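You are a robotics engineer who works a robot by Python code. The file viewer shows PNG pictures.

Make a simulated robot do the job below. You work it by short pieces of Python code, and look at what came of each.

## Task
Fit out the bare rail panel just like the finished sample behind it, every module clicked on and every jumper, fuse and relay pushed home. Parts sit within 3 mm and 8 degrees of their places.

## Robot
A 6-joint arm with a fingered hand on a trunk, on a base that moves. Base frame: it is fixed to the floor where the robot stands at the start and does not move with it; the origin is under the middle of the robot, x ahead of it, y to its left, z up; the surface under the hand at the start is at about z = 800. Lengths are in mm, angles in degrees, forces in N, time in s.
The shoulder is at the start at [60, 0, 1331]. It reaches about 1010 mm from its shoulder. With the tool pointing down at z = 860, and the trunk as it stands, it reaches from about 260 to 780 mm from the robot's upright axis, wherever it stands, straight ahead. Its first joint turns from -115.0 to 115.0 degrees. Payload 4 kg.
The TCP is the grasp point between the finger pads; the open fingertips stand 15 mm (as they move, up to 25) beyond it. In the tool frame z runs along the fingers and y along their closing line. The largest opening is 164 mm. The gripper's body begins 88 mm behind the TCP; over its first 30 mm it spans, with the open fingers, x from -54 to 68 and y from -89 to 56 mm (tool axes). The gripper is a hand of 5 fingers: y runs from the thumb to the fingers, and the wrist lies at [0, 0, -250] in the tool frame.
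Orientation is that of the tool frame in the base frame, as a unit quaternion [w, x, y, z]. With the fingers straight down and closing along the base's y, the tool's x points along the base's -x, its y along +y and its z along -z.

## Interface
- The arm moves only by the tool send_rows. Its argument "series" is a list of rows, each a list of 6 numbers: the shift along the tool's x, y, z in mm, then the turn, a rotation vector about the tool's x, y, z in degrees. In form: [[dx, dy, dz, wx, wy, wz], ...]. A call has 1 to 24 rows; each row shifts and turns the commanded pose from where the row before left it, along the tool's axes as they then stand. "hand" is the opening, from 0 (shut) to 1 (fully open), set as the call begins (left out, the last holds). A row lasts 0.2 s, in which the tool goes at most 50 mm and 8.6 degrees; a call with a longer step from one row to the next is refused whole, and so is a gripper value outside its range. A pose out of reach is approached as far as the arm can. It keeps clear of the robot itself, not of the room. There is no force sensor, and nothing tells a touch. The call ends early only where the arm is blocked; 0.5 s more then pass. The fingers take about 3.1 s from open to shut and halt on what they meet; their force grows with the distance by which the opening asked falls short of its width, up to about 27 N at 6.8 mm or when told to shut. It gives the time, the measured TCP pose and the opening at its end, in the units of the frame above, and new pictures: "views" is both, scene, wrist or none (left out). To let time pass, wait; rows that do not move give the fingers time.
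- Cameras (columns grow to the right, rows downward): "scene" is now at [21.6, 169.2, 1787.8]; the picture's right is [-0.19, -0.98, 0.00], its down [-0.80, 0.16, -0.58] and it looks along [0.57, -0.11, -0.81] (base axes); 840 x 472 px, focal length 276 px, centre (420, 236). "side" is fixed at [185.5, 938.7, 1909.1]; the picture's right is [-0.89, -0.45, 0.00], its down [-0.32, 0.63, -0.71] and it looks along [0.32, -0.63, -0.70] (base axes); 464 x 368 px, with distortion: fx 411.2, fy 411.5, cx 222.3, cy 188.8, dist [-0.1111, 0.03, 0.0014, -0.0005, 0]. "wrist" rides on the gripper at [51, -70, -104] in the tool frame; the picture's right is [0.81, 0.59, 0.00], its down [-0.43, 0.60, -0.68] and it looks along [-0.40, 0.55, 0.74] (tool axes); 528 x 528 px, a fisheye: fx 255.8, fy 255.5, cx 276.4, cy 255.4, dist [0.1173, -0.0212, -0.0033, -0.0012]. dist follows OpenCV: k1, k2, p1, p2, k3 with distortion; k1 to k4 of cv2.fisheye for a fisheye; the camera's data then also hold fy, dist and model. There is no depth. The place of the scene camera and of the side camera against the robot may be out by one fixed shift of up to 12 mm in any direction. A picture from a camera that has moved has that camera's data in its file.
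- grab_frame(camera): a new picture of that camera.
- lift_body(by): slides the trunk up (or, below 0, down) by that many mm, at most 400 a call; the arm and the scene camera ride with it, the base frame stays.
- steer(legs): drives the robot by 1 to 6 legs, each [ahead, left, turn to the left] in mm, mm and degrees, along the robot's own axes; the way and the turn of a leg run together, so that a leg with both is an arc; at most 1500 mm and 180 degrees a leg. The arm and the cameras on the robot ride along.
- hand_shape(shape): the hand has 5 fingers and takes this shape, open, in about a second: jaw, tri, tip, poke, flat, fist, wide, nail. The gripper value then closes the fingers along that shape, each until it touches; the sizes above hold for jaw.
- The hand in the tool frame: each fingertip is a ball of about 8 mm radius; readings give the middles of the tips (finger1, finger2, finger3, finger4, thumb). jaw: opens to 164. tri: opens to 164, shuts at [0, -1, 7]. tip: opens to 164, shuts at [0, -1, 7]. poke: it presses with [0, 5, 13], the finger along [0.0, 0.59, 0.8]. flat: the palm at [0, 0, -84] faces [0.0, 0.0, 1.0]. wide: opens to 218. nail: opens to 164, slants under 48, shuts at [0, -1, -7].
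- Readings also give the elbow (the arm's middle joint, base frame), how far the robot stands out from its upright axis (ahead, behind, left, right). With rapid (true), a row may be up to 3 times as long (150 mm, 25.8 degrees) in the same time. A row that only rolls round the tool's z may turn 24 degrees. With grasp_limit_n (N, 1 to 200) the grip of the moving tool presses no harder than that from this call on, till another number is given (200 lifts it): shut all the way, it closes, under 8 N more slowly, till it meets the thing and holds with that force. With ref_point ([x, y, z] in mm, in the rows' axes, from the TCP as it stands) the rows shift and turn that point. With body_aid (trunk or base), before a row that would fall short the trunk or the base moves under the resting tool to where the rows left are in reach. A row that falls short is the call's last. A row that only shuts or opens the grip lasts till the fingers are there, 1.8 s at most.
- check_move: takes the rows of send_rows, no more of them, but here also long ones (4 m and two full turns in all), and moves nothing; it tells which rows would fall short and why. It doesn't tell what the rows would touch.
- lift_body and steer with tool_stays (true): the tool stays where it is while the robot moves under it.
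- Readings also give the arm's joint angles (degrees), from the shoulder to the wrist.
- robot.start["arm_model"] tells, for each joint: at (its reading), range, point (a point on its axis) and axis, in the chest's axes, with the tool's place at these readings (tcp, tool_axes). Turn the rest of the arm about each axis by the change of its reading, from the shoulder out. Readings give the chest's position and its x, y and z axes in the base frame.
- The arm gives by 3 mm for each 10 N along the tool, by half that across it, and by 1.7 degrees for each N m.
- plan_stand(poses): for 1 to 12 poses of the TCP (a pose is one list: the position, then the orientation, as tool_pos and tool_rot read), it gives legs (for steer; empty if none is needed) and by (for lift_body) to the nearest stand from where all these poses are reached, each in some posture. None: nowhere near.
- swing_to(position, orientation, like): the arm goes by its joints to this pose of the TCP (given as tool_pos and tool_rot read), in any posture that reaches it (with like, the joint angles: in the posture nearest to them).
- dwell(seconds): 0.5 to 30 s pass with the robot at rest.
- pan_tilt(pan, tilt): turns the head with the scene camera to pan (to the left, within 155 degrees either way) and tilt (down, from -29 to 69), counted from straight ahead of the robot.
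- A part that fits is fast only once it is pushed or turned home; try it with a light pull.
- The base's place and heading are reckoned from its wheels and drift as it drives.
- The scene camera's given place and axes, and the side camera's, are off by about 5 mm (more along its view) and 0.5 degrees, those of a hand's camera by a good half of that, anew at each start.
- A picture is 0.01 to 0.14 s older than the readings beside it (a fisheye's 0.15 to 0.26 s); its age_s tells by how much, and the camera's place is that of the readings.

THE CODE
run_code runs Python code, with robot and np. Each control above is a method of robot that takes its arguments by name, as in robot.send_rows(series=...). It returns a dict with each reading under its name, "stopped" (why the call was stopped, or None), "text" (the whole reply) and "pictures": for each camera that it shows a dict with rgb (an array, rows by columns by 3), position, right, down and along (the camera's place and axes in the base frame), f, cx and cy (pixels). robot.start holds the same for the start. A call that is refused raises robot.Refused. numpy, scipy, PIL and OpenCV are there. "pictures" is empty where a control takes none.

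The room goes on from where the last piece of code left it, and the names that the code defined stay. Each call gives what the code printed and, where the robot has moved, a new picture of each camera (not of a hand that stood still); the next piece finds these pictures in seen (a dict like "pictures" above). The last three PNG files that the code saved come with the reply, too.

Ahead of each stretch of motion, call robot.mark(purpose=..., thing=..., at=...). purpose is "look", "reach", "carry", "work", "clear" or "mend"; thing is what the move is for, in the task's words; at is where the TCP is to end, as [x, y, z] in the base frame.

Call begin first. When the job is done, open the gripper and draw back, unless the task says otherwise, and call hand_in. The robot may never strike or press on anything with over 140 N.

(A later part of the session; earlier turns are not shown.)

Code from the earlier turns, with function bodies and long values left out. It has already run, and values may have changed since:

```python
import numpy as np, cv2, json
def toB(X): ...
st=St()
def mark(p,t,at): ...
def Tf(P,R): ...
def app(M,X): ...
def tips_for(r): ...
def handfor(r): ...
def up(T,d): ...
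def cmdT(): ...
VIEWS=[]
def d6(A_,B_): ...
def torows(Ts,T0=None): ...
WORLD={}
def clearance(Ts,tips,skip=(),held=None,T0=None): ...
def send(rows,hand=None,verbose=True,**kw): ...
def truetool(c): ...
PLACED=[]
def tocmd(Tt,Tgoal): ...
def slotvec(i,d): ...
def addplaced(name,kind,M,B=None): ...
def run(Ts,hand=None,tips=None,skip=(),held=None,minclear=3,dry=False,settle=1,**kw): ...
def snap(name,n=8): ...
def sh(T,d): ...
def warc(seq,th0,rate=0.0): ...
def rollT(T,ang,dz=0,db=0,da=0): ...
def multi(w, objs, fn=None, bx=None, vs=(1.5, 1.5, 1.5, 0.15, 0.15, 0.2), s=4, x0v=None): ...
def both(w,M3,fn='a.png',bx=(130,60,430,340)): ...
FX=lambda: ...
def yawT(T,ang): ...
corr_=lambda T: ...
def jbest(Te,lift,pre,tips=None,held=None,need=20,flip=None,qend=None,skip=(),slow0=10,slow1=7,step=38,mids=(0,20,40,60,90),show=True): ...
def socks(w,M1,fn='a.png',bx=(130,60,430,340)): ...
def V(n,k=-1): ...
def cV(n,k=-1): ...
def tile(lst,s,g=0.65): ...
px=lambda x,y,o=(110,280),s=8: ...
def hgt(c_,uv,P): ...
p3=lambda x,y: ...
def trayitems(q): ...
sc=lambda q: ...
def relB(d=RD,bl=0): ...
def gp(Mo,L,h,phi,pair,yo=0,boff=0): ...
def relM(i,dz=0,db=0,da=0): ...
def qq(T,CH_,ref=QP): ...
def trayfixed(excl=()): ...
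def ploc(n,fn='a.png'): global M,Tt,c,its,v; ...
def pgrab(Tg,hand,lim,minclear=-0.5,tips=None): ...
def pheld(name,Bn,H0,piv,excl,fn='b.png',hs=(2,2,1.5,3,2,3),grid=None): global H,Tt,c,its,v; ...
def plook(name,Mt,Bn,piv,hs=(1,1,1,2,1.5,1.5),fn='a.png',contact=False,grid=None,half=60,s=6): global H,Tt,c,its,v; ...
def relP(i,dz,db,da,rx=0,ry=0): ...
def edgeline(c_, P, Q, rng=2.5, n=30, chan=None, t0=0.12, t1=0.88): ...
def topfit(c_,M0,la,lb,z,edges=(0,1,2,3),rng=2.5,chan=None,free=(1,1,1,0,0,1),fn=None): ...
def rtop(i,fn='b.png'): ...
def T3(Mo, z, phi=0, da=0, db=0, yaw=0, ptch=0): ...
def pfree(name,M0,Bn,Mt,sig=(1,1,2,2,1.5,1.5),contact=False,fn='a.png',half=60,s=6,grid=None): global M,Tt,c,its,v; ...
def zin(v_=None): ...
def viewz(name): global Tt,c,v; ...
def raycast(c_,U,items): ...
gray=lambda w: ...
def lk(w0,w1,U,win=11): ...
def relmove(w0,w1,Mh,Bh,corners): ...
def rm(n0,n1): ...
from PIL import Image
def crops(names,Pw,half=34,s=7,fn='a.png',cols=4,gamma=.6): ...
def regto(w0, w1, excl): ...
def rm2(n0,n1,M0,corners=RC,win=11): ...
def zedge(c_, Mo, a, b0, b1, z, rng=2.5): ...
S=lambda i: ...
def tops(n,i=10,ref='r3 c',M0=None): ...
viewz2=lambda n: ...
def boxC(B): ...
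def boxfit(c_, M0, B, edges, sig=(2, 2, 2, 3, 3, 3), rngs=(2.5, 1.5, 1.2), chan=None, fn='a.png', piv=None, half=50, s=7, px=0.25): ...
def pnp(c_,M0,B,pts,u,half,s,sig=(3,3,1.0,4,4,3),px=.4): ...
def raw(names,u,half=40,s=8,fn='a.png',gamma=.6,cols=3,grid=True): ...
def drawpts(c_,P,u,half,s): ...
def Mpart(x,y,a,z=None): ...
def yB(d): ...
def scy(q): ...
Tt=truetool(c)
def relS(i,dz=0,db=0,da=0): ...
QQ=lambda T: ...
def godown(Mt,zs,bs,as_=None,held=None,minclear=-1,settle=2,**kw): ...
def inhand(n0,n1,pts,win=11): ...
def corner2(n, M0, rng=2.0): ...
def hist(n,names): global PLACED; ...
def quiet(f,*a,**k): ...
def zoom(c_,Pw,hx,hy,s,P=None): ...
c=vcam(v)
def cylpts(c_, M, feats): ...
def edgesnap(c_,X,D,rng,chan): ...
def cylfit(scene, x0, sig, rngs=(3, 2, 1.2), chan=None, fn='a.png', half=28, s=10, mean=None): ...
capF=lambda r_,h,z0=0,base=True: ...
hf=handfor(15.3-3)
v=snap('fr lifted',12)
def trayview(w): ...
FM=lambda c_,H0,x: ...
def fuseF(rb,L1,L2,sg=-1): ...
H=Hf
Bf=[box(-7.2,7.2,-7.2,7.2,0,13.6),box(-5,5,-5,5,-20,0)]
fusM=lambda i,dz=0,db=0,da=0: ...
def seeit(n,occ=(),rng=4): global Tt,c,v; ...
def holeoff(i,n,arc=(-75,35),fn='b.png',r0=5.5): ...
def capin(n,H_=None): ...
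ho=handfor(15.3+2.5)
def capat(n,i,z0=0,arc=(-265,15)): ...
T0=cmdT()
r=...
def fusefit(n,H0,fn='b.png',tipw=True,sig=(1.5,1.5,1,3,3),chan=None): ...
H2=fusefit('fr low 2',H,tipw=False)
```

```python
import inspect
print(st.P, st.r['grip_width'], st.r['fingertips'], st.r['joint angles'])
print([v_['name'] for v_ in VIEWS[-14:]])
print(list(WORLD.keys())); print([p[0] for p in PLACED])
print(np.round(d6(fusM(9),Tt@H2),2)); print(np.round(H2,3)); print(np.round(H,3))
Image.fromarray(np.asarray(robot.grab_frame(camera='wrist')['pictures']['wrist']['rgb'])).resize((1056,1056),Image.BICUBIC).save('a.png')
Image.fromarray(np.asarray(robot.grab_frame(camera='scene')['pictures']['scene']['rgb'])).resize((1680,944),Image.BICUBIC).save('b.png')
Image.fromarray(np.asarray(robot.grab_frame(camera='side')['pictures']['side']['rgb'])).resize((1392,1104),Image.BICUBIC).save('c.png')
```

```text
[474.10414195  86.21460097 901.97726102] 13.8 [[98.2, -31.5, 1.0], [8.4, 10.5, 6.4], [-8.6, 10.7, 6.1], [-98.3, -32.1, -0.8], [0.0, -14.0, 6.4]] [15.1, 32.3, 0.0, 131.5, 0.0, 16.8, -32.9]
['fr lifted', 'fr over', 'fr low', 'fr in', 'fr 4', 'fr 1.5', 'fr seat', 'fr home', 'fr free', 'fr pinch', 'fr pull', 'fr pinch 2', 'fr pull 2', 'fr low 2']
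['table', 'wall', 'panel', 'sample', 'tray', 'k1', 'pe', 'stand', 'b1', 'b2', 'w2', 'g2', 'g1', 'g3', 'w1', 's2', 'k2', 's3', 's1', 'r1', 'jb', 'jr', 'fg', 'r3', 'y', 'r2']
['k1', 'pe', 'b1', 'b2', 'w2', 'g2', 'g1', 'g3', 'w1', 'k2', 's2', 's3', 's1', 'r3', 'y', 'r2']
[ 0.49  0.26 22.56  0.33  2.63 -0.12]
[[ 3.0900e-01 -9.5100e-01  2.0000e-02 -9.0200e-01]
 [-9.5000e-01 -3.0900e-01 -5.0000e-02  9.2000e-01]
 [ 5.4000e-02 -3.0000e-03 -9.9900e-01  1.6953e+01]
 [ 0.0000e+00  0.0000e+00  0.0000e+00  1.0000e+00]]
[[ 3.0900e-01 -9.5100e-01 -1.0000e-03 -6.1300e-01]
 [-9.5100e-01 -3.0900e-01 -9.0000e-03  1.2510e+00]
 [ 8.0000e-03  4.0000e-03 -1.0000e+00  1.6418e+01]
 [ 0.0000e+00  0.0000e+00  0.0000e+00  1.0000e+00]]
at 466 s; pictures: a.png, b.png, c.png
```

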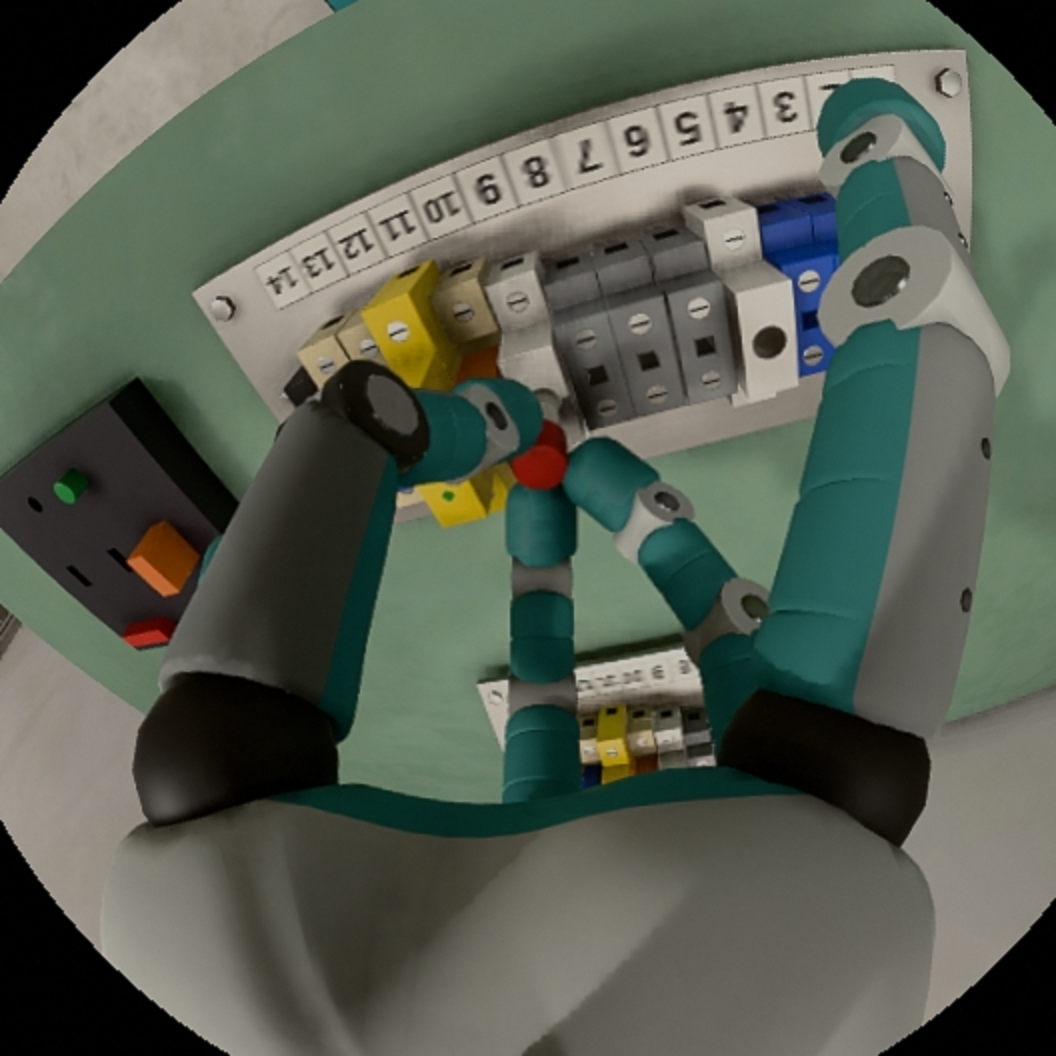

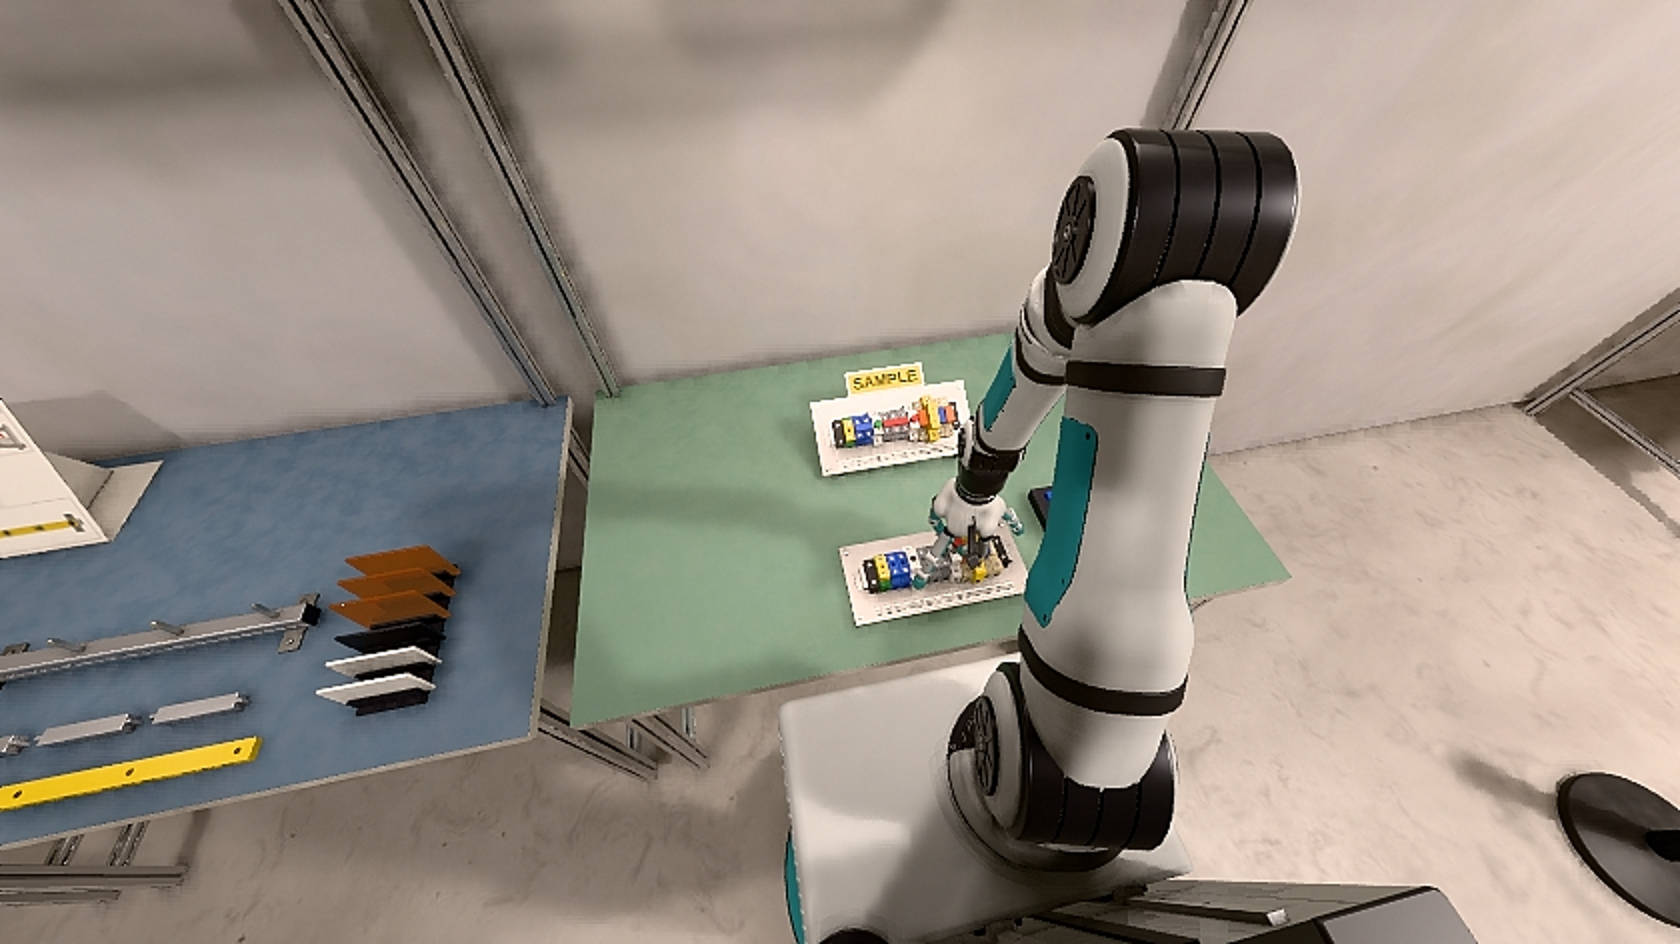

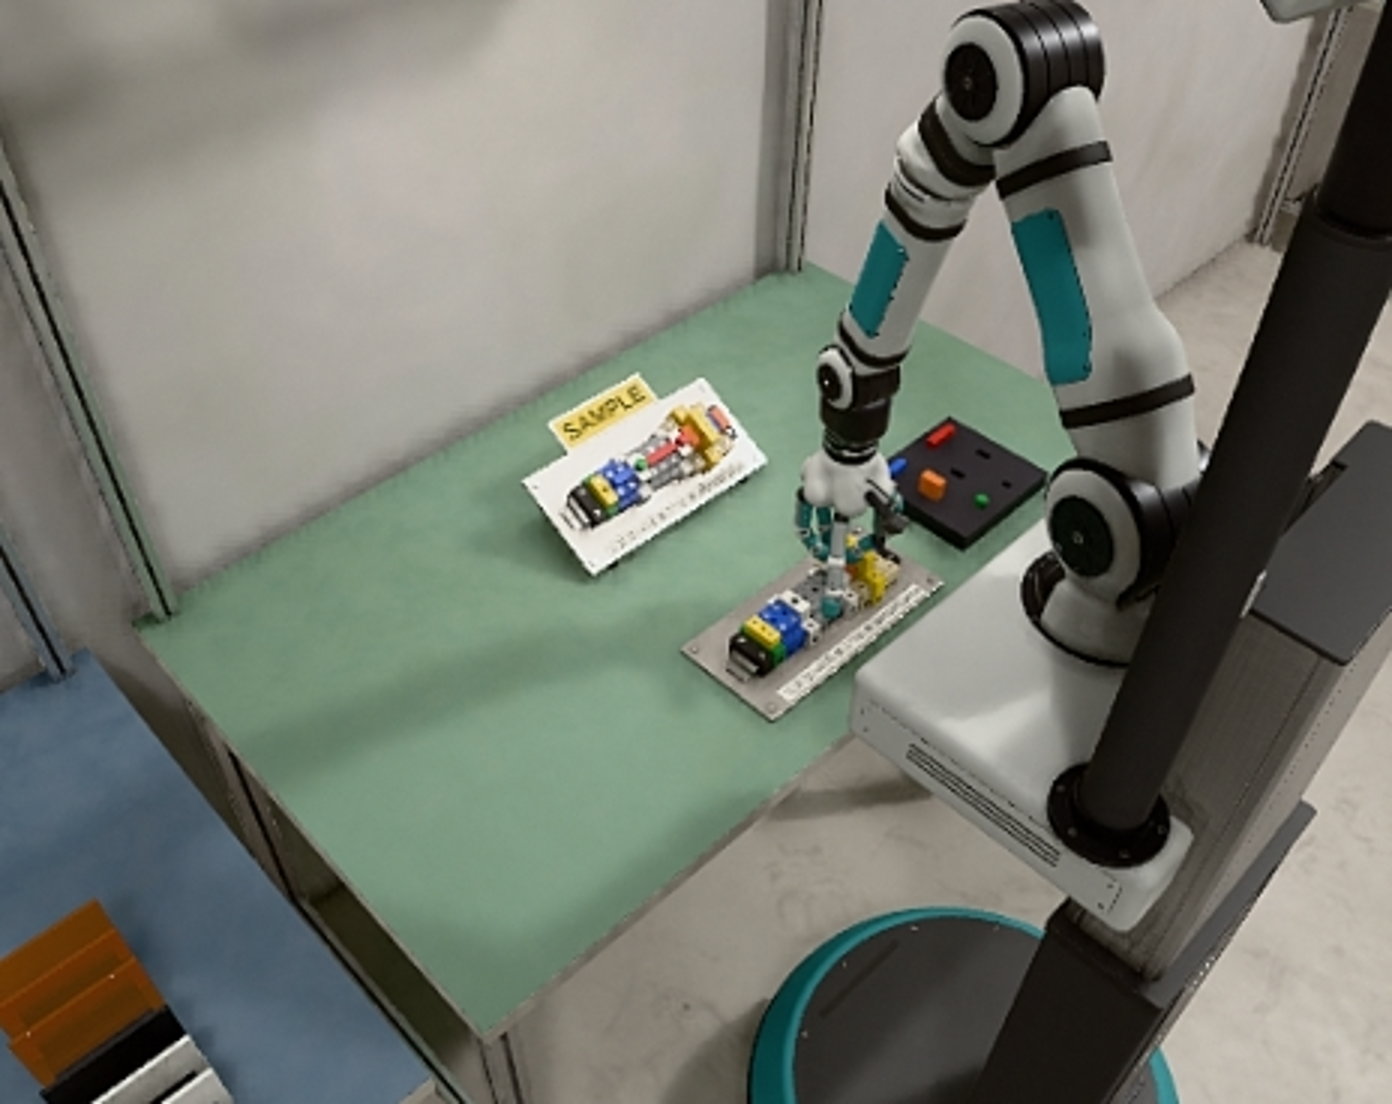

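```python
H=H2.copy()
robot.mark(purpose='mend',thing='red fuse',at=[float(x) for x in toB(st.P+[0,0,-17]).round(1)])
run([up(cmdT(),-2.5),up(cmdT(),-5.0)],minclear=-2,settle=2)
seeit('fr in 2',occ=[(Tt@H,Bf)])
print(capin('fr in 2'))
H3=fusefit('fr in 2',H,tipw=False)
print(np.round(d6(fusM(9),Tt@H3),2), np.round(d6(H,H3),2))
crops(['fr low 2','fr in 2'],fusM(9,dz=10)[:3,3],half=30,s=10,fn='a.png')
```

```text
2 rows; jmargin [97, 51, 16, 163, 65, 140] maxstep [0, 1, 0, 1, 1, 1] min|q6| 16 end [15, 34, 131, -1, 16, -32] | clear [(17.7, 'r3', 'th', '6/6'), (19.2, 'y', 'f3', '6/6'), (19.4, 'w1', 'th', '6/6')]
t 466.6 cmd [474.1  86.2 897. ] err [ 0.5 -0.5 -0.6] rot [0.11 0.2  0.26] grip 13.8 chest z 1252.0
fr in 2 true-cmd [-2.5 -1.7  0.5] reading [ 0.5 -0.5 -0.6] dv [ 0.04 -3.07 -0.51 -0.1  -0.26 -0.1 ] mad 0.27
fit [-0.04  0.02 -0.09] res px 0.13
[-0.03787472  0.0161342  -0.09112537]
fit [-0.12  0.03 -0.18 -0.16 -0.03] res px 0.15
[-0.37  0.19 17.08  0.18  2.61 -0.1 ] [-0.11 -0.   -0.18 -0.16 -0.03  0.  ]
at 467 s; pictures: scene, wrist, side, b.png, a.png
```

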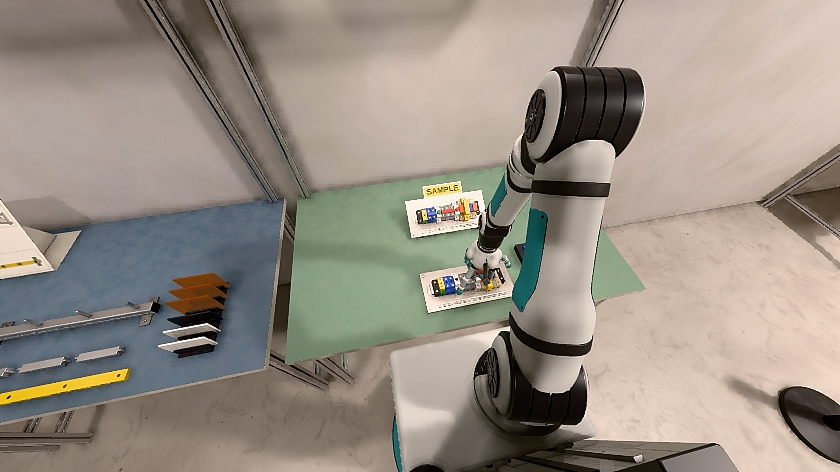

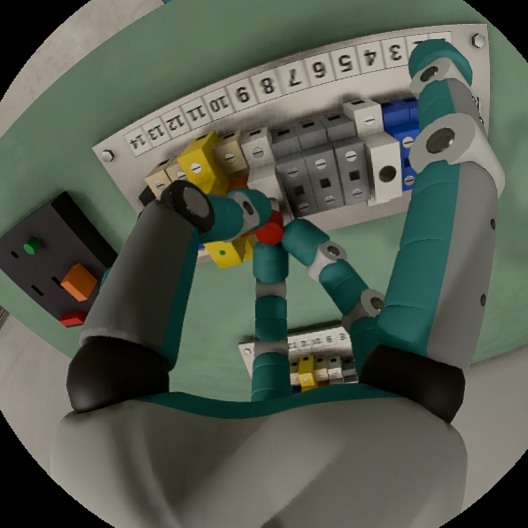

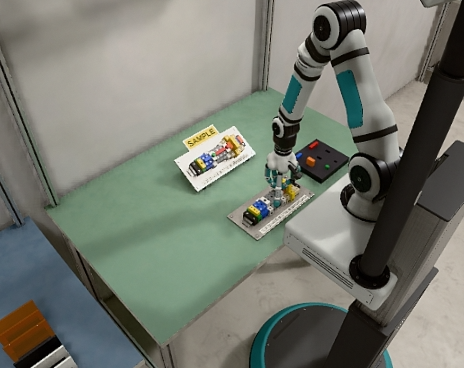

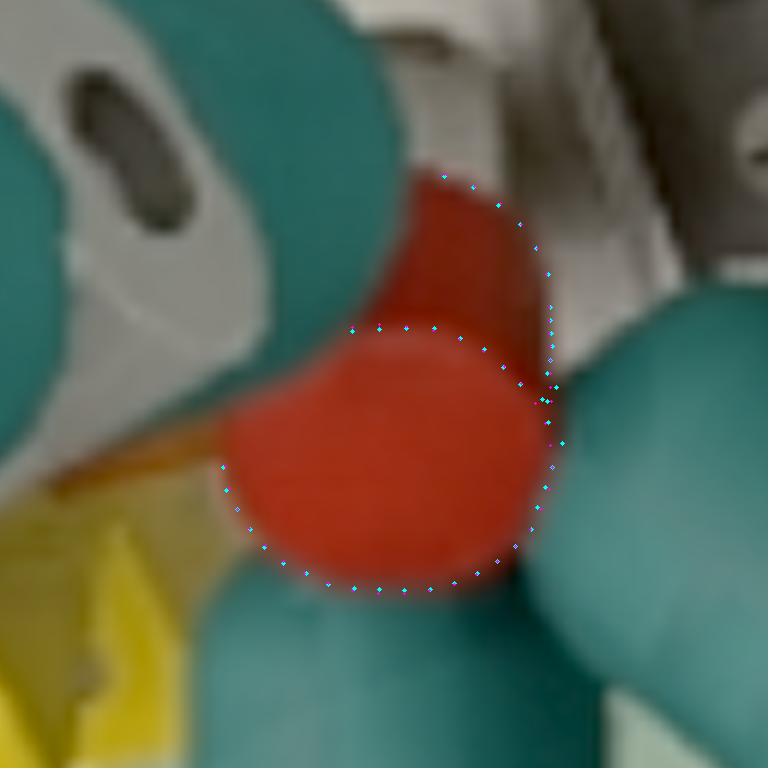

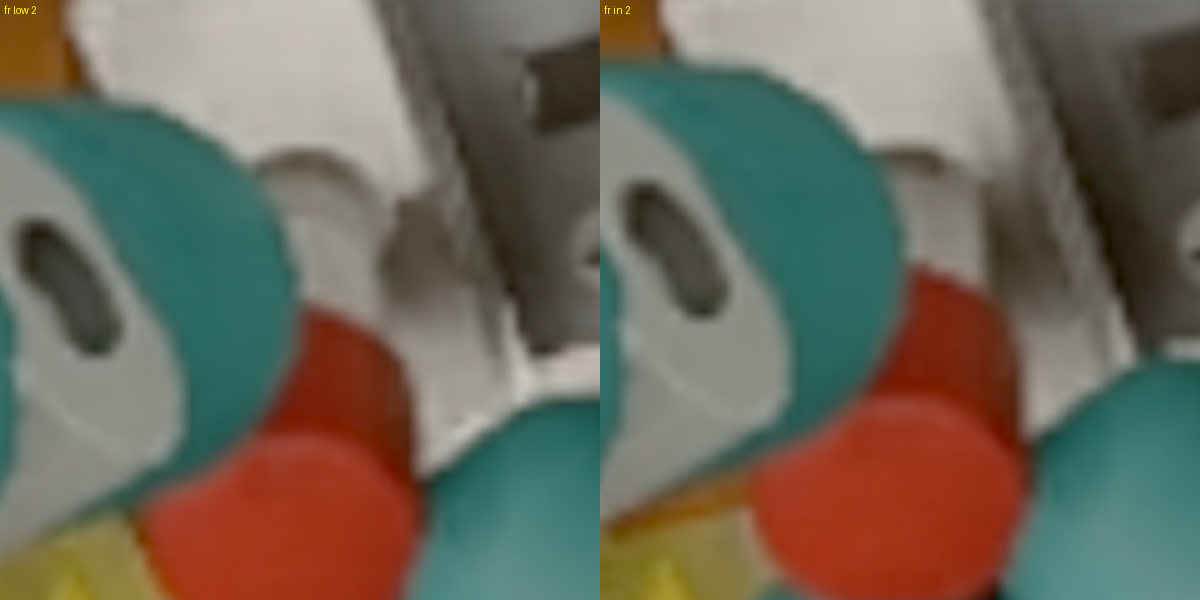

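```python
T0=cmdT(); dv_=slotvec(9,[-0.4,0,0])
run([sh(T0,dv_+[0,0,-5]),sh(T0,dv_+[0,0,-10]),sh(T0,dv_+[0,0,-13])],minclear=-2,settle=2)
seeit('fr 4b',occ=[(Tt@H,Bf)])
print('cap in hand',capin('fr 4b').round(2),'cap at',capat('fr 4b',9,4).round(2))
```

```text
3 rows; jmargin [97, 53, 16, 163, 66, 140] maxstep [0, 1, 1, 1, 1, 1] min|q6| 14 end [15, 36, 130, -1, 14, -32] | clear [(6.2, 'r3', 'f3', '9/9'), (6.4, 'w1', 'th', '9/9'), (13.7, 'g3', 'f2', '9/9')]
t 468.1 cmd [474.5  86.2 884. ] err [-0.1  0.6  0. ] rot [0.11 0.2  0.26] grip 13.7 chest z 1252.0
fr 4b true-cmd [-2.6 -1.1  0.7] reading [-0.1  0.6  0. ] dv [-0.68 -2.5  -0.13 -0.12 -0.33 -0.06] mad 0.31
fit [ 0.08 -0.1   0.14] res px 0.17
fit [ 1.23 -1.    6.1 ] res px 0.14
cap in hand [ 0.08 -0.1   0.14] cap at [ 1.23 -1.    6.1 ]
at 468 s; pictures: scene, wrist, side
```

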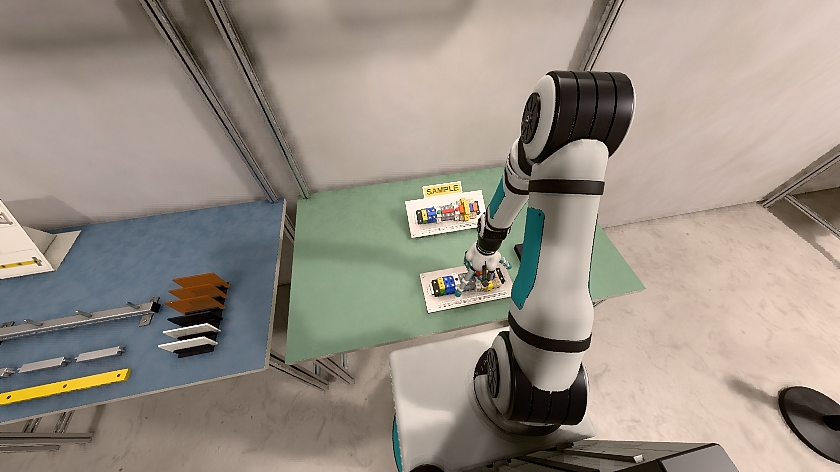

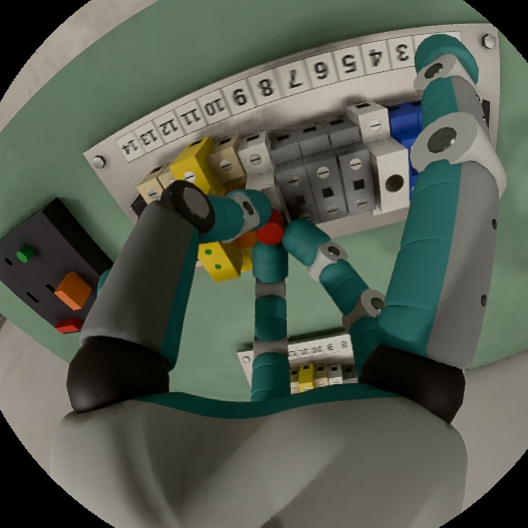

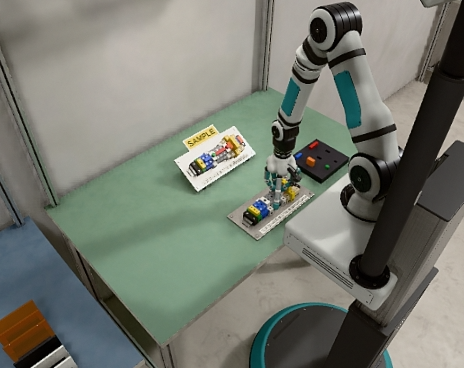

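```python
print(np.round(d6(fusM(9),Tt@H),2), hf, handfor(18))
r=send([[0]*6]*3,hand=handfor(19),verbose=False); print(r['grip_width'],r['fingertips'])
seeit('fr free 2',occ=[(fusM(9),Bf)])
c_=cV('fr free 2')
x=cylfit(lambda x:[(c_,fusM(9,dz=x[2],da=x[0],db=x[1]),[('c',7.17,13.64,-200,15),('c',7.17,0,-75,10)])],[-.23,.2,0],[.4,.4,4],fn='b.png')
crops(['fr 4b','fr free 2','fr free'],fusM(9,dz=8)[:3,3],half=30,s=8,fn='a.png')
```

```text
[-0.52 -0.36  4.44  0.41  2.63 -0.18] 0.057317073170731724 0.12682926829268293
22.7 [[108.0, -33.9, -6.4], [11.4, 16.0, 6.9], [-11.2, 15.1, 7.0], [-112.2, -36.0, -10.1], [-0.3, -19.4, 5.6]]
fr free 2 true-cmd [-2.6 -1.1  0.7] reading [-0.1  0.6  0. ] dv [-0.68 -2.55 -0.12 -0.14 -0.31 -0.08] mad 0.30
fit [-0.25 -0.07 -0.29] res px 0.30
at 470 s; pictures: scene, wrist, side, b.png, a.png
```

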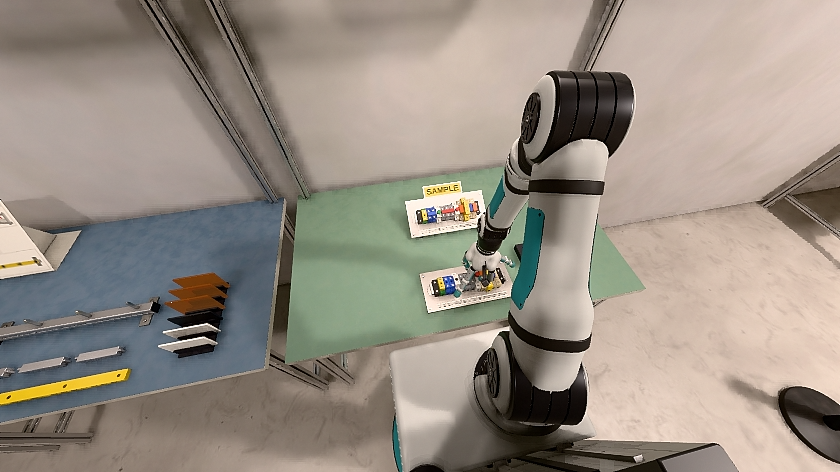

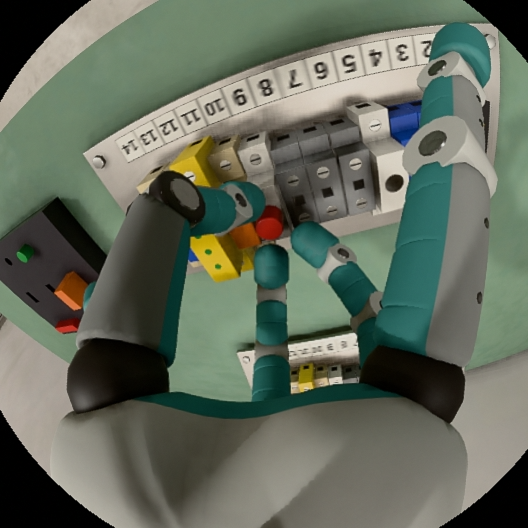

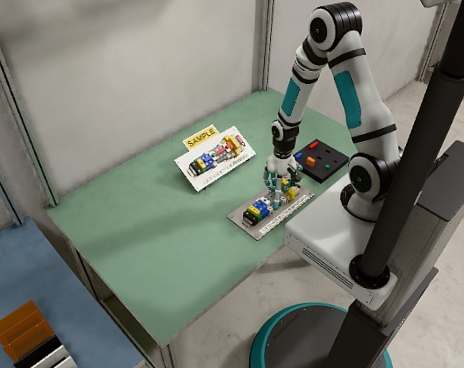

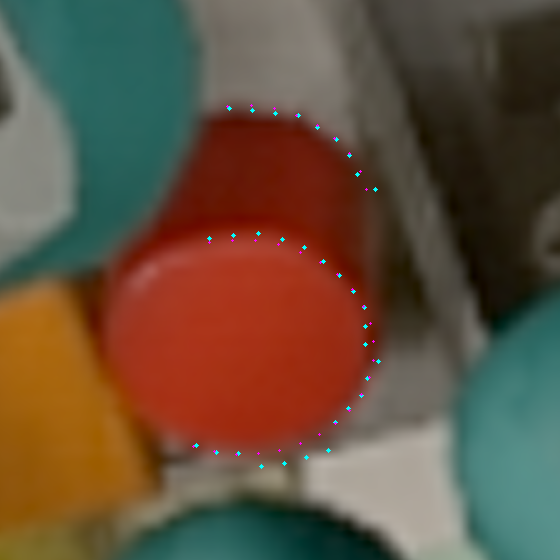

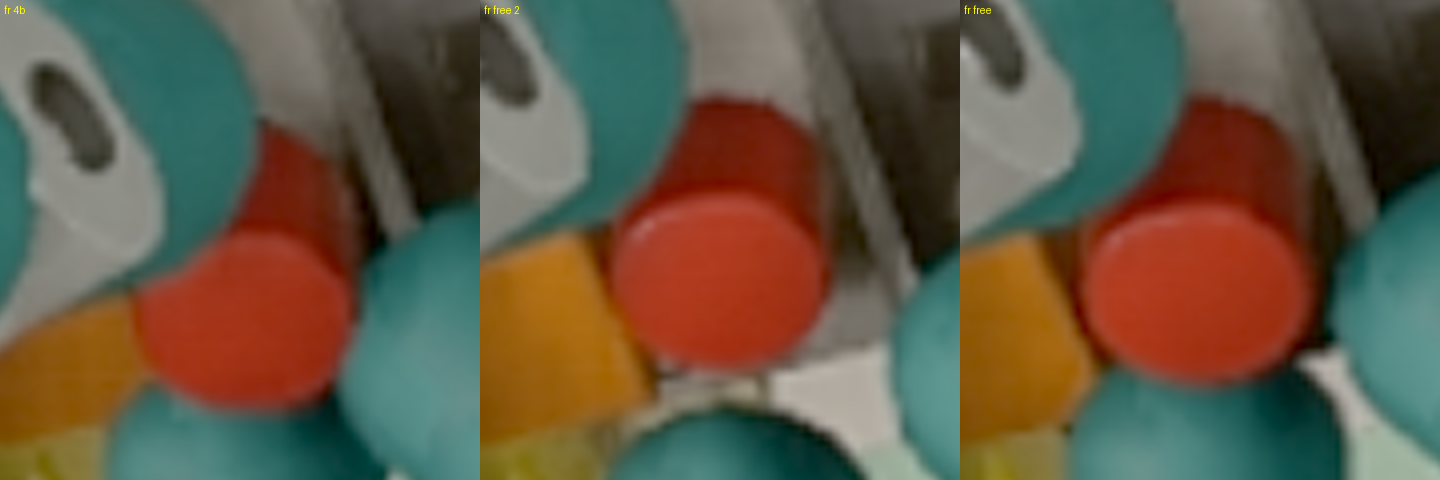

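```python
Mf=fusM(9,da=-.23,db=.1)
TSH=np.array([[90,-29,5.],[5,6,7],[-5,6,7],[-90,-29,5.],[0,-8,7]])
Tup=tocmd(Tt,T3(Mf,13.64+13,yaw=18)); Tpr=tocmd(Tt,T3(Mf,13.64+6.5,yaw=18))
print(np.round(d6(cmdT(),Tup),1))
print(clearance([Tup,Tpr],TSH))
mark('work','red fuse',Tpr[:3,3])
run([sh(cmdT(),(Tup[:3,3]-st.P)*0.6),Tup],settle=0,minclear=0)
r=send([[0]*6]*2,hand=0,grasp_limit_n=12,verbose=False); print(r['grip_width'],r['fingertips'])
run([up(Tup,-3.5),Tpr],settle=2,minclear=-3)
seeit('fr pressed',occ=[(Mf,Bf)]); print(st.r['fingertips'])
```

```text
[ -1.3   0.3 -11.7  -0.5   0.   -0.2]
[(10.3, 'r3', 'f3', '4/4'), (10.9, 'w1', 'f3', '4/4'), (17.3, 'y', 'f3', '4/4'), (18.5, 'g3', 'f2', '4/4')]
2 rows; jmargin [97, 52, 16, 163, 66, 139] maxstep [0, 1, 0, 1, 1, 1] min|q6| 15 end [15, 34, 131, 0, 15, -33] | clear [(7.0, 'r3', 'f3', '1/6'), (8.0, 'w1', 'f3', '1/6'), (14.2, 'y', 'f3', '1/6')]
t 470.4 cmd [475.3  85.1 895.7] err [ 0.3  0.9 -0.5] rot [-0.18  0.17  0.1 ] grip 22.7 chest z 1252.0
0.0 [[100.0, -33.0, 0.0], [6.3, 3.9, 9.0], [-6.0, 3.1, 10.6], [-106.2, -33.9, -3.9], [0.3, -5.4, 6.2]]
2 rows; jmargin [97, 52, 16, 164, 66, 139] maxstep [0, 1, 1, 0, 0, 0] min|q6| 15 end [15, 35, 131, 0, 15, -33] | clear [(7.3, 'w1', 'f3', '6/6'), (7.7, 'r3', 'f3', '6/6'), (16.4, 'y', 'f3', '6/6')]
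t 473.4 cmd [475.3  85.1 889.2] err [-0.4  0.4  2.7] rot [-0.23  0.06  0.1 ] grip 0.0 chest z 1253.2
fr pressed true-cmd [-2.8 -1.   4.8] reading [-0.4  0.4  2.7] dv [-0.58 -2.44 -1.75 -0.11 -0.25 -0.12] mad 0.27
[[96.5, -31.0, 1.6], [6.1, 3.5, 8.3], [-6.0, 3.1, 10.6], [-92.3, -30.0, 3.2], [0.9, -5.2, 6.4]]
at 473 s; pictures: scene, wrist, side
```

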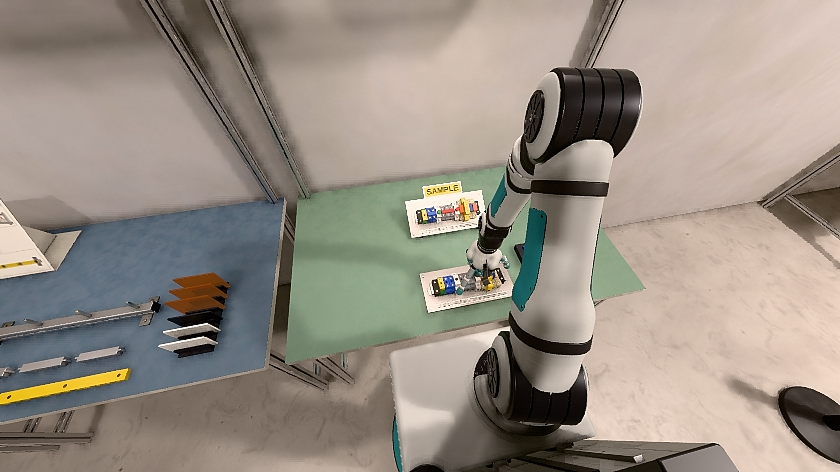

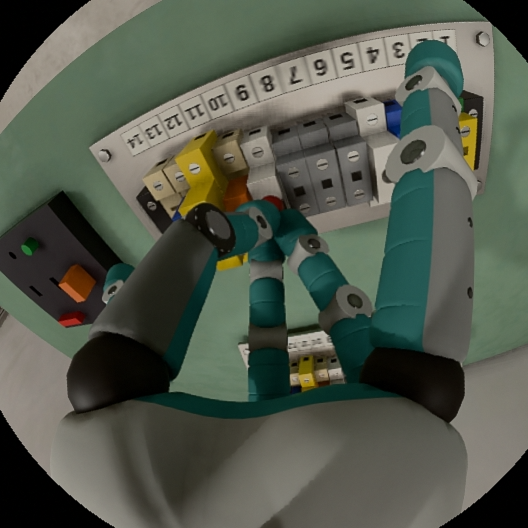

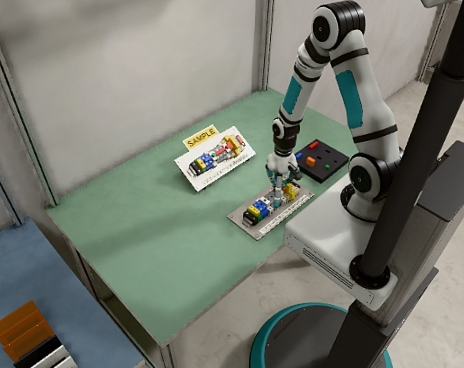

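```python
addplaced('fr','fuse',Mf,Bf)
Mg,Bg=WORLD['fg']; print(Mg.round(2))
TF_=np.array([[98.2,-31.5,1.0],[8.4,10.5,6.4],[-8.6,10.7,6.1],[-98.3,-32.1,-0.8],[0,-14,6.4]])
TO_=np.array([[108.0,-33.9,-6.4],[11.4,16.0,6.9],[-11.2,15.1,7.0],[-112.2,-36.0,-10.1],[-0.3,-19.4,5.6]])
for yaw in (18,10,0,-10,-18):
    Tp=T3(fusM(5,dz=3),10.2,yaw=yaw); Tg=T3(Mg,10.2,yaw=yaw)
    print(yaw,'place',clearance([Tp],TF_),'\n   open',clearance([Tp],TO_)[:2],'press',clearance([T3(fusM(5),22,yaw=yaw)],TSH)[:2],QQ(Tp))
    print('   pick',clearance([Tg],tips_for(22),skip=('fg',)),QQ(Tg))
```

```text
[[  -1.     -0.      0.    441.04]
 [   0.     -1.      0.   -181.32]
 [   0.      0.      1.    825.96]
 [   0.      0.      0.      1.  ]]
18 place [(-5.4, 'y', 'f4', '1/1'), (5.3, 'w2', 'th', '1/1'), (9.8, 'r3', 'f4', '1/1'), (12.8, 'b2', 'f2', '1/1')] 
   open [(4.0, 'y', 'f4', '1/1'), (4.7, 'w2', 'f3', '1/1')] press [(-0.5, 'y', 'f4', '1/1'), (10.3, 'fr', 'f4', '1/1')] [4, 35, 133, 0, 12, -22]
   pick [(2.2, 'tray', 'f2', '1/1'), (12.7, 'r1', 'f2', '1/1'), (27.7, 'table', 'f2', '1/1'), (55.8, 'panel', 'f1', '1/1')] [48, 50, 107, 0, 23, -66]
10 place [(-5.4, 'y', 'f4', '1/1'), (5.3, 'w2', 'th', '1/1'), (9.5, 'r3', 'f4', '1/1'), (12.8, 'b2', 'f2', '1/1')] 
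   open [(3.9, 'y', 'f4', '1/1'), (4.7, 'w2', 'f3', '1/1')] press [(0.2, 'y', 'f4', '1/1'), (10.6, 'fr', 'f4', '1/1')] [4, 35, 133, 0, 12, -14]
   pick [(2.2, 'tray', 'f2', '1/1'), (8.7, 'r1', 'f2', '1/1'), (27.7, 'table', 'f2', '1/1'), (46.9, 'panel', 'f1', '1/1')] [48, 50, 107, 0, 23, -58]
0 place [(-0.6, 'y', 'f4', '1/1'), (5.3, 'w2', 'f2', '1/1'), (12.8, 'b2', 'f2', '1/1'), (13.2, 'g2', 'f3', '1/1')] 
   open [(4.9, 'w2', 'f3', '1/1'), (8.4, 'y', 'f4', '1/1')] press [(3.9, 'y', 'f4', '1/1'), (13.5, 'w2', 'f2', '1/1')] [4, 35, 133, 0, 12, -4]
   pick [(2.2, 'tray', 'f2', '1/1'), (4.7, 'r1', 'f2', '1/1'), (27.7, 'table', 'f2', '1/1'), (42.2, 'panel', 'f1', '1/1')] [48, 50, 107, 0, 23, -48]
-10 place [(5.3, 'w2', 'f2', '1/1'), (13.0, 'b2', 'f2', '1/1'), (13.1, 'g2', 'f3', '1/1'), (17.0, 'y', 'f4', '1/1')] 
   open [(4.8, 'w2', 'f2', '1/1'), (12.2, 'g2', 'f3', '1/1')] press [(13.5, 'w2', 'f2', '1/1'), (17.7, 'y', 'f4', '1/1')] [4, 35, 133, 0, 12, 6]
   pick [(2.2, 'tray', 'f2', '1/1'), (2.3, 'r1', 'f2', '1/1'), (27.7, 'table', 'f2', '1/1'), (40.6, 'panel', 'f1', '1/1')] [48, 50, 107, 0, 23, -38]
-18 place [(5.3, 'w2', 'f2', '1/1'), (13.1, 'g2', 'f3', '1/1'), (13.2, 'b2', 'th', '1/1'), (19.1, 'g1', 'f3', '1/1')] 
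   open [(4.8, 'w2', 'f2', '1/1'), (12.2, 'g2', 'f3', '1/1')] press [(13.5, 'w2', 'f2', '1/1'), (21.2, 'g2', 'f3', '1/1')] [4, 35, 133, 0, 12, 14]
   pick [(2.2, 'tray', 'f2', '1/1'), (4.0, 'r1', 'f2', '1/1'), (27.7, 'table', 'f2', '1/1'), (40.3, 'panel', 'f1', '1/1')] [48, 50, 107, 0, 23, -30]
at 473 s; pictures: none, as the robot has not moved
```

```python
Th=up(T3(Mg,10,yaw=18),24); Th=sh(Th,[2.1,2.6,0])
mark('reach','green fuse',up(Th,-24)[:3,3])
# first leave the cap straight up with the fingers shut, then flow to the tray while opening
run([up(cmdT(),8),up(cmdT(),20)],settle=0,minclear=-3,skip=('fr',))
Ts,cl=jbest(Th,[0,-5,22],[0,5,25],tips=tips_for(22),need=20,slow0=22)
run(Ts,hand=handfor(22),tips=tips_for(22),settle=2)
ploc('fg'); st.dvl=v['dv']
x=cylfit(lambda x:[(c,Mg@Tf([x[0],x[1],0],np.eye(3)),capF(7.17,13.64,base=False))],[0,0],[2,2],fn='b.png')
```

```text
2 rows; jmargin [97, 50, 16, 164, 64, 139] maxstep [0, 2, 1, 0, 2, 0] min|q6| 15 end [15, 32, 131, 0, 17, -33] | clear [(9.8, 'r3', 'f3', '1/6'), (10.0, 'w1', 'f3', '1/6'), (17.3, 'y', 'f3', '1/6')]
t 474.3 cmd [475.3  85.1 909.2] err [-0.1 -0.3 -0.1] rot [-0.18  0.17  0.1 ] grip 0.0 chest z 1253.1
0 10 [(26.7, 'y', 'f2', '8/49'), (29.7, 'r1', 'f3', '49/49')]
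10 rows; jmargin [64, 47, 16, 164, 55, 106] maxstep [5, 2, 3, 0, 3, 5] min|q6| 17 end [48, 47, 109, 0, 25, -66] | clear [(15.4, 'fg', 'th', '30/30'), (22.3, 'r1', 'f2', '30/30'), (23.3, 'y', 'f3', '1/30')]
t 477.6 cmd [ 443.1 -178.7  866.5] err [-0.8  0.1 -0.9] rot [ 0.   -0.    0.04] grip 29.1 chest z 1252.3
fit n=220 median 0.17 px, inliers 0.96
dv [-3.23 -3.55 -0.52  0.01 -0.13 -0.16] part [0. 0. 0. 0. 0. 0.] true-cmd [-2.93 -3.97  0.41]
tips in part [[70.1, -94.3, 51.6], [-11.9, -16.2, 34.2], [-19.9, 8.6, 34.6], [1.0, 120.4, 52.1], [22.9, 9.1, 33.9]]
fit [0.3  0.11] res px 0.20
at 478 s; pictures: scene, wrist, side, a.png, b.png
```

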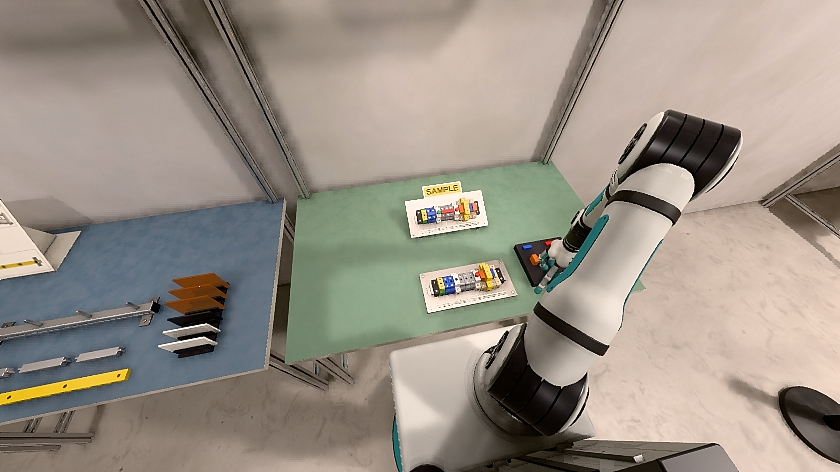

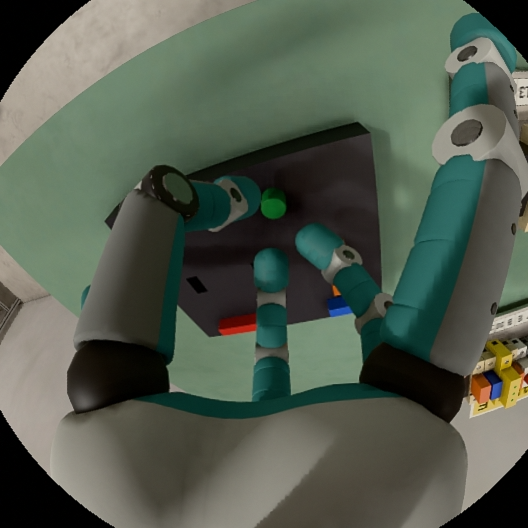

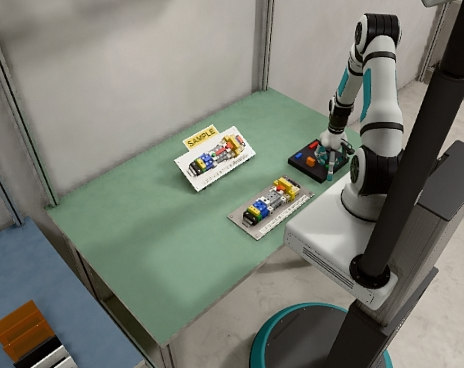

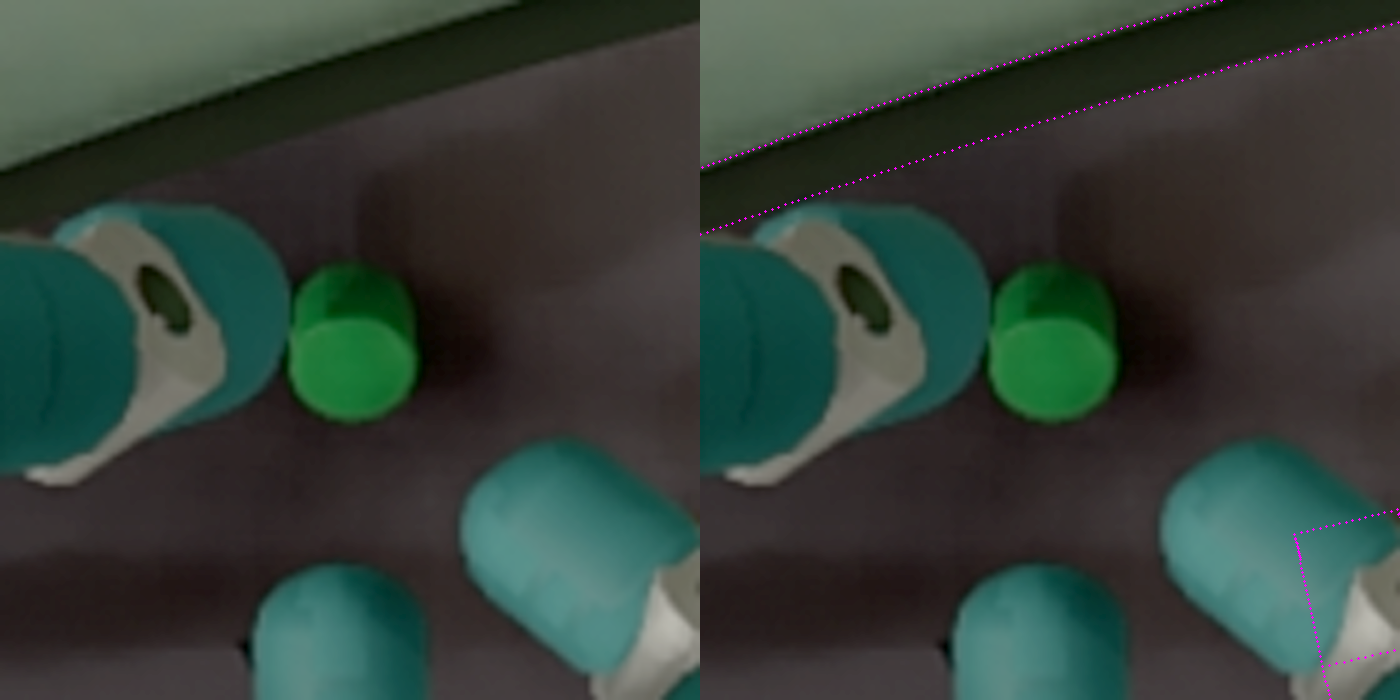

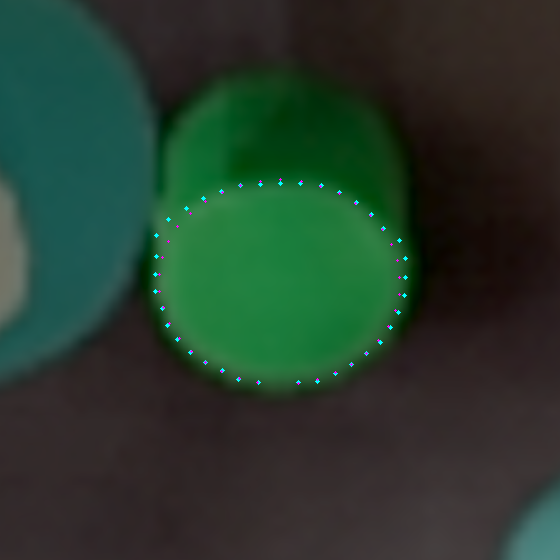

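```python
Mg2=Mg@Tf([x[0],x[1],0],np.eye(3)); WORLD.pop('fg')
pgrab(T3(Mg2,10.2,yaw=18),hf,4)
v=snap('fg held'); c=trayview(v); Tt=truetool(c); H=np.linalg.inv(Tt)@Mg2
print('cap in hand',capin('fg held').round(2), 'true-cmd',(Tt[:3,3]-st.P).round(2)); print(H.round(3))
```

```text
to grasp [ 1.1  0.9 24.2  0.   0.2  0.2]
3 rows; jmargin [65, 66, 39, 164, 57, 106] maxstep [0, 2, 1, 0, 1, 1] min|q6| 23 end [47, 50, 107, 0, 23, -66] | clear [(1.3, 'tray', 'th', '9/9'), (10.5, 'r1', 'f2', '9/9'), (26.8, 'table', 'th', '9/9')]
t 478.7 cmd [ 443.6 -177.4  842.3] err [-0.6  0.6  0.7] rot [-0.17 -0.06  0.23] grip 29.1 chest z 1252.3
grip 11.2 [[99.2, -31.6, -1.1], [7.9, 10.8, 7.0], [-7.7, 11.3, 7.2], [-100.1, -32.8, 0.6], [0.3, -12.9, 6.3]]
fit n=241 median 0.12 px, inliers 0.97
fit [-1.96 -0.27 -0.65] res px 0.18
cap in hand [-1.96 -0.27 -0.65] true-cmd [-2.64 -2.99  0.7 ]
[[ 3.1200e-01 -9.5000e-01 -3.0000e-03 -8.5800e-01]
 [-9.5000e-01 -3.1200e-01  0.0000e+00 -5.8400e-01]
 [-1.0000e-03  3.0000e-03 -1.0000e+00  1.6993e+01]
 [ 0.0000e+00  0.0000e+00  0.0000e+00  1.0000e+00]]
at 480 s; pictures: scene, wrist, side
```

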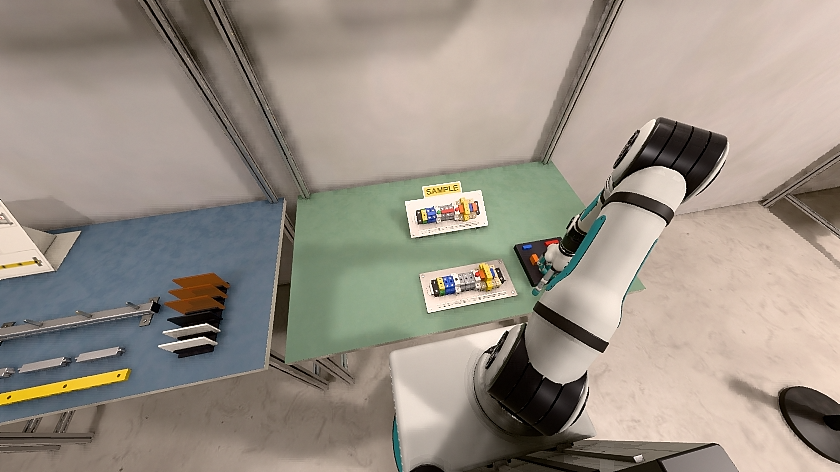

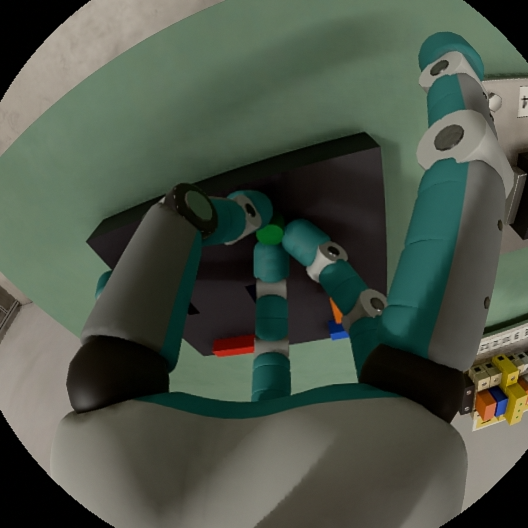

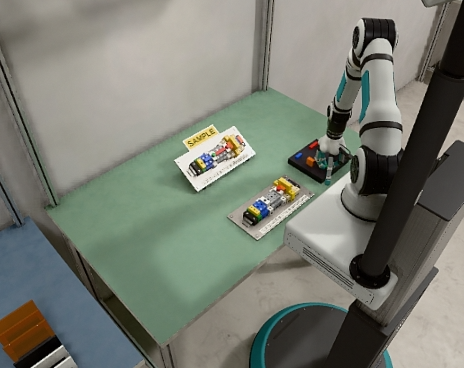

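```python
mark('carry','green fuse',T3(fusM(5,dz=3),10.2,yaw=-15)[:3,3])
T0=cmdT(); run([up(T0,6),up(T0,14),up(T0,24),up(T0,36)],settle=2,minclear=-1)
v=snap('fg lifted'); c=trayview(v); Tt=truetool(c); print(st.r['fingertips'])
print('cap in hand',capin('fg lifted').round(2))
H0=H@Tf([-1.5,0,0],np.eye(3))
H2=fusefit('fg lifted',H0,tipw='all'); print(np.round(d6(H,H2),2))
raw(['fg held','fg lifted','fr lifted'],(272,222),half=28,s=9,grid=False)
```

```text
4 rows; jmargin [65, 63, 38, 164, 55, 106] maxstep [0, 2, 1, 0, 1, 0] min|q6| 23 end [47, 45, 109, 0, 26, -66] | clear [(3.1, 'tray', 'f3', '1/12'), (13.8, 'r1', 'f2', '1/12'), (28.6, 'table', 'f3', '1/12')]
t 481.7 cmd [ 443.6 -177.4  878.3] err [ 1.1  0.3 -0.1] rot [-0.32 -0.11  0.23] grip 11.2 chest z 1252.3
fit n=226 median 0.17 px, inliers 0.98
[[97.0, -31.8, 0.4], [7.9, 10.8, 7.0], [-7.7, 11.3, 7.2], [-96.8, -32.1, 0.2], [0.3, -12.9, 6.3]]
fit [-2.29 -0.17 -1.08] res px 0.20
cap in hand [-2.29 -0.17 -1.08]
fit [-0.3  -0.43 -0.31 -1.28 -0.8 ] res px 0.15
[-1.61 -0.73 -0.3  -1.28 -0.8   0.  ]
at 482 s; pictures: scene, wrist, side, b.png, a.png
```

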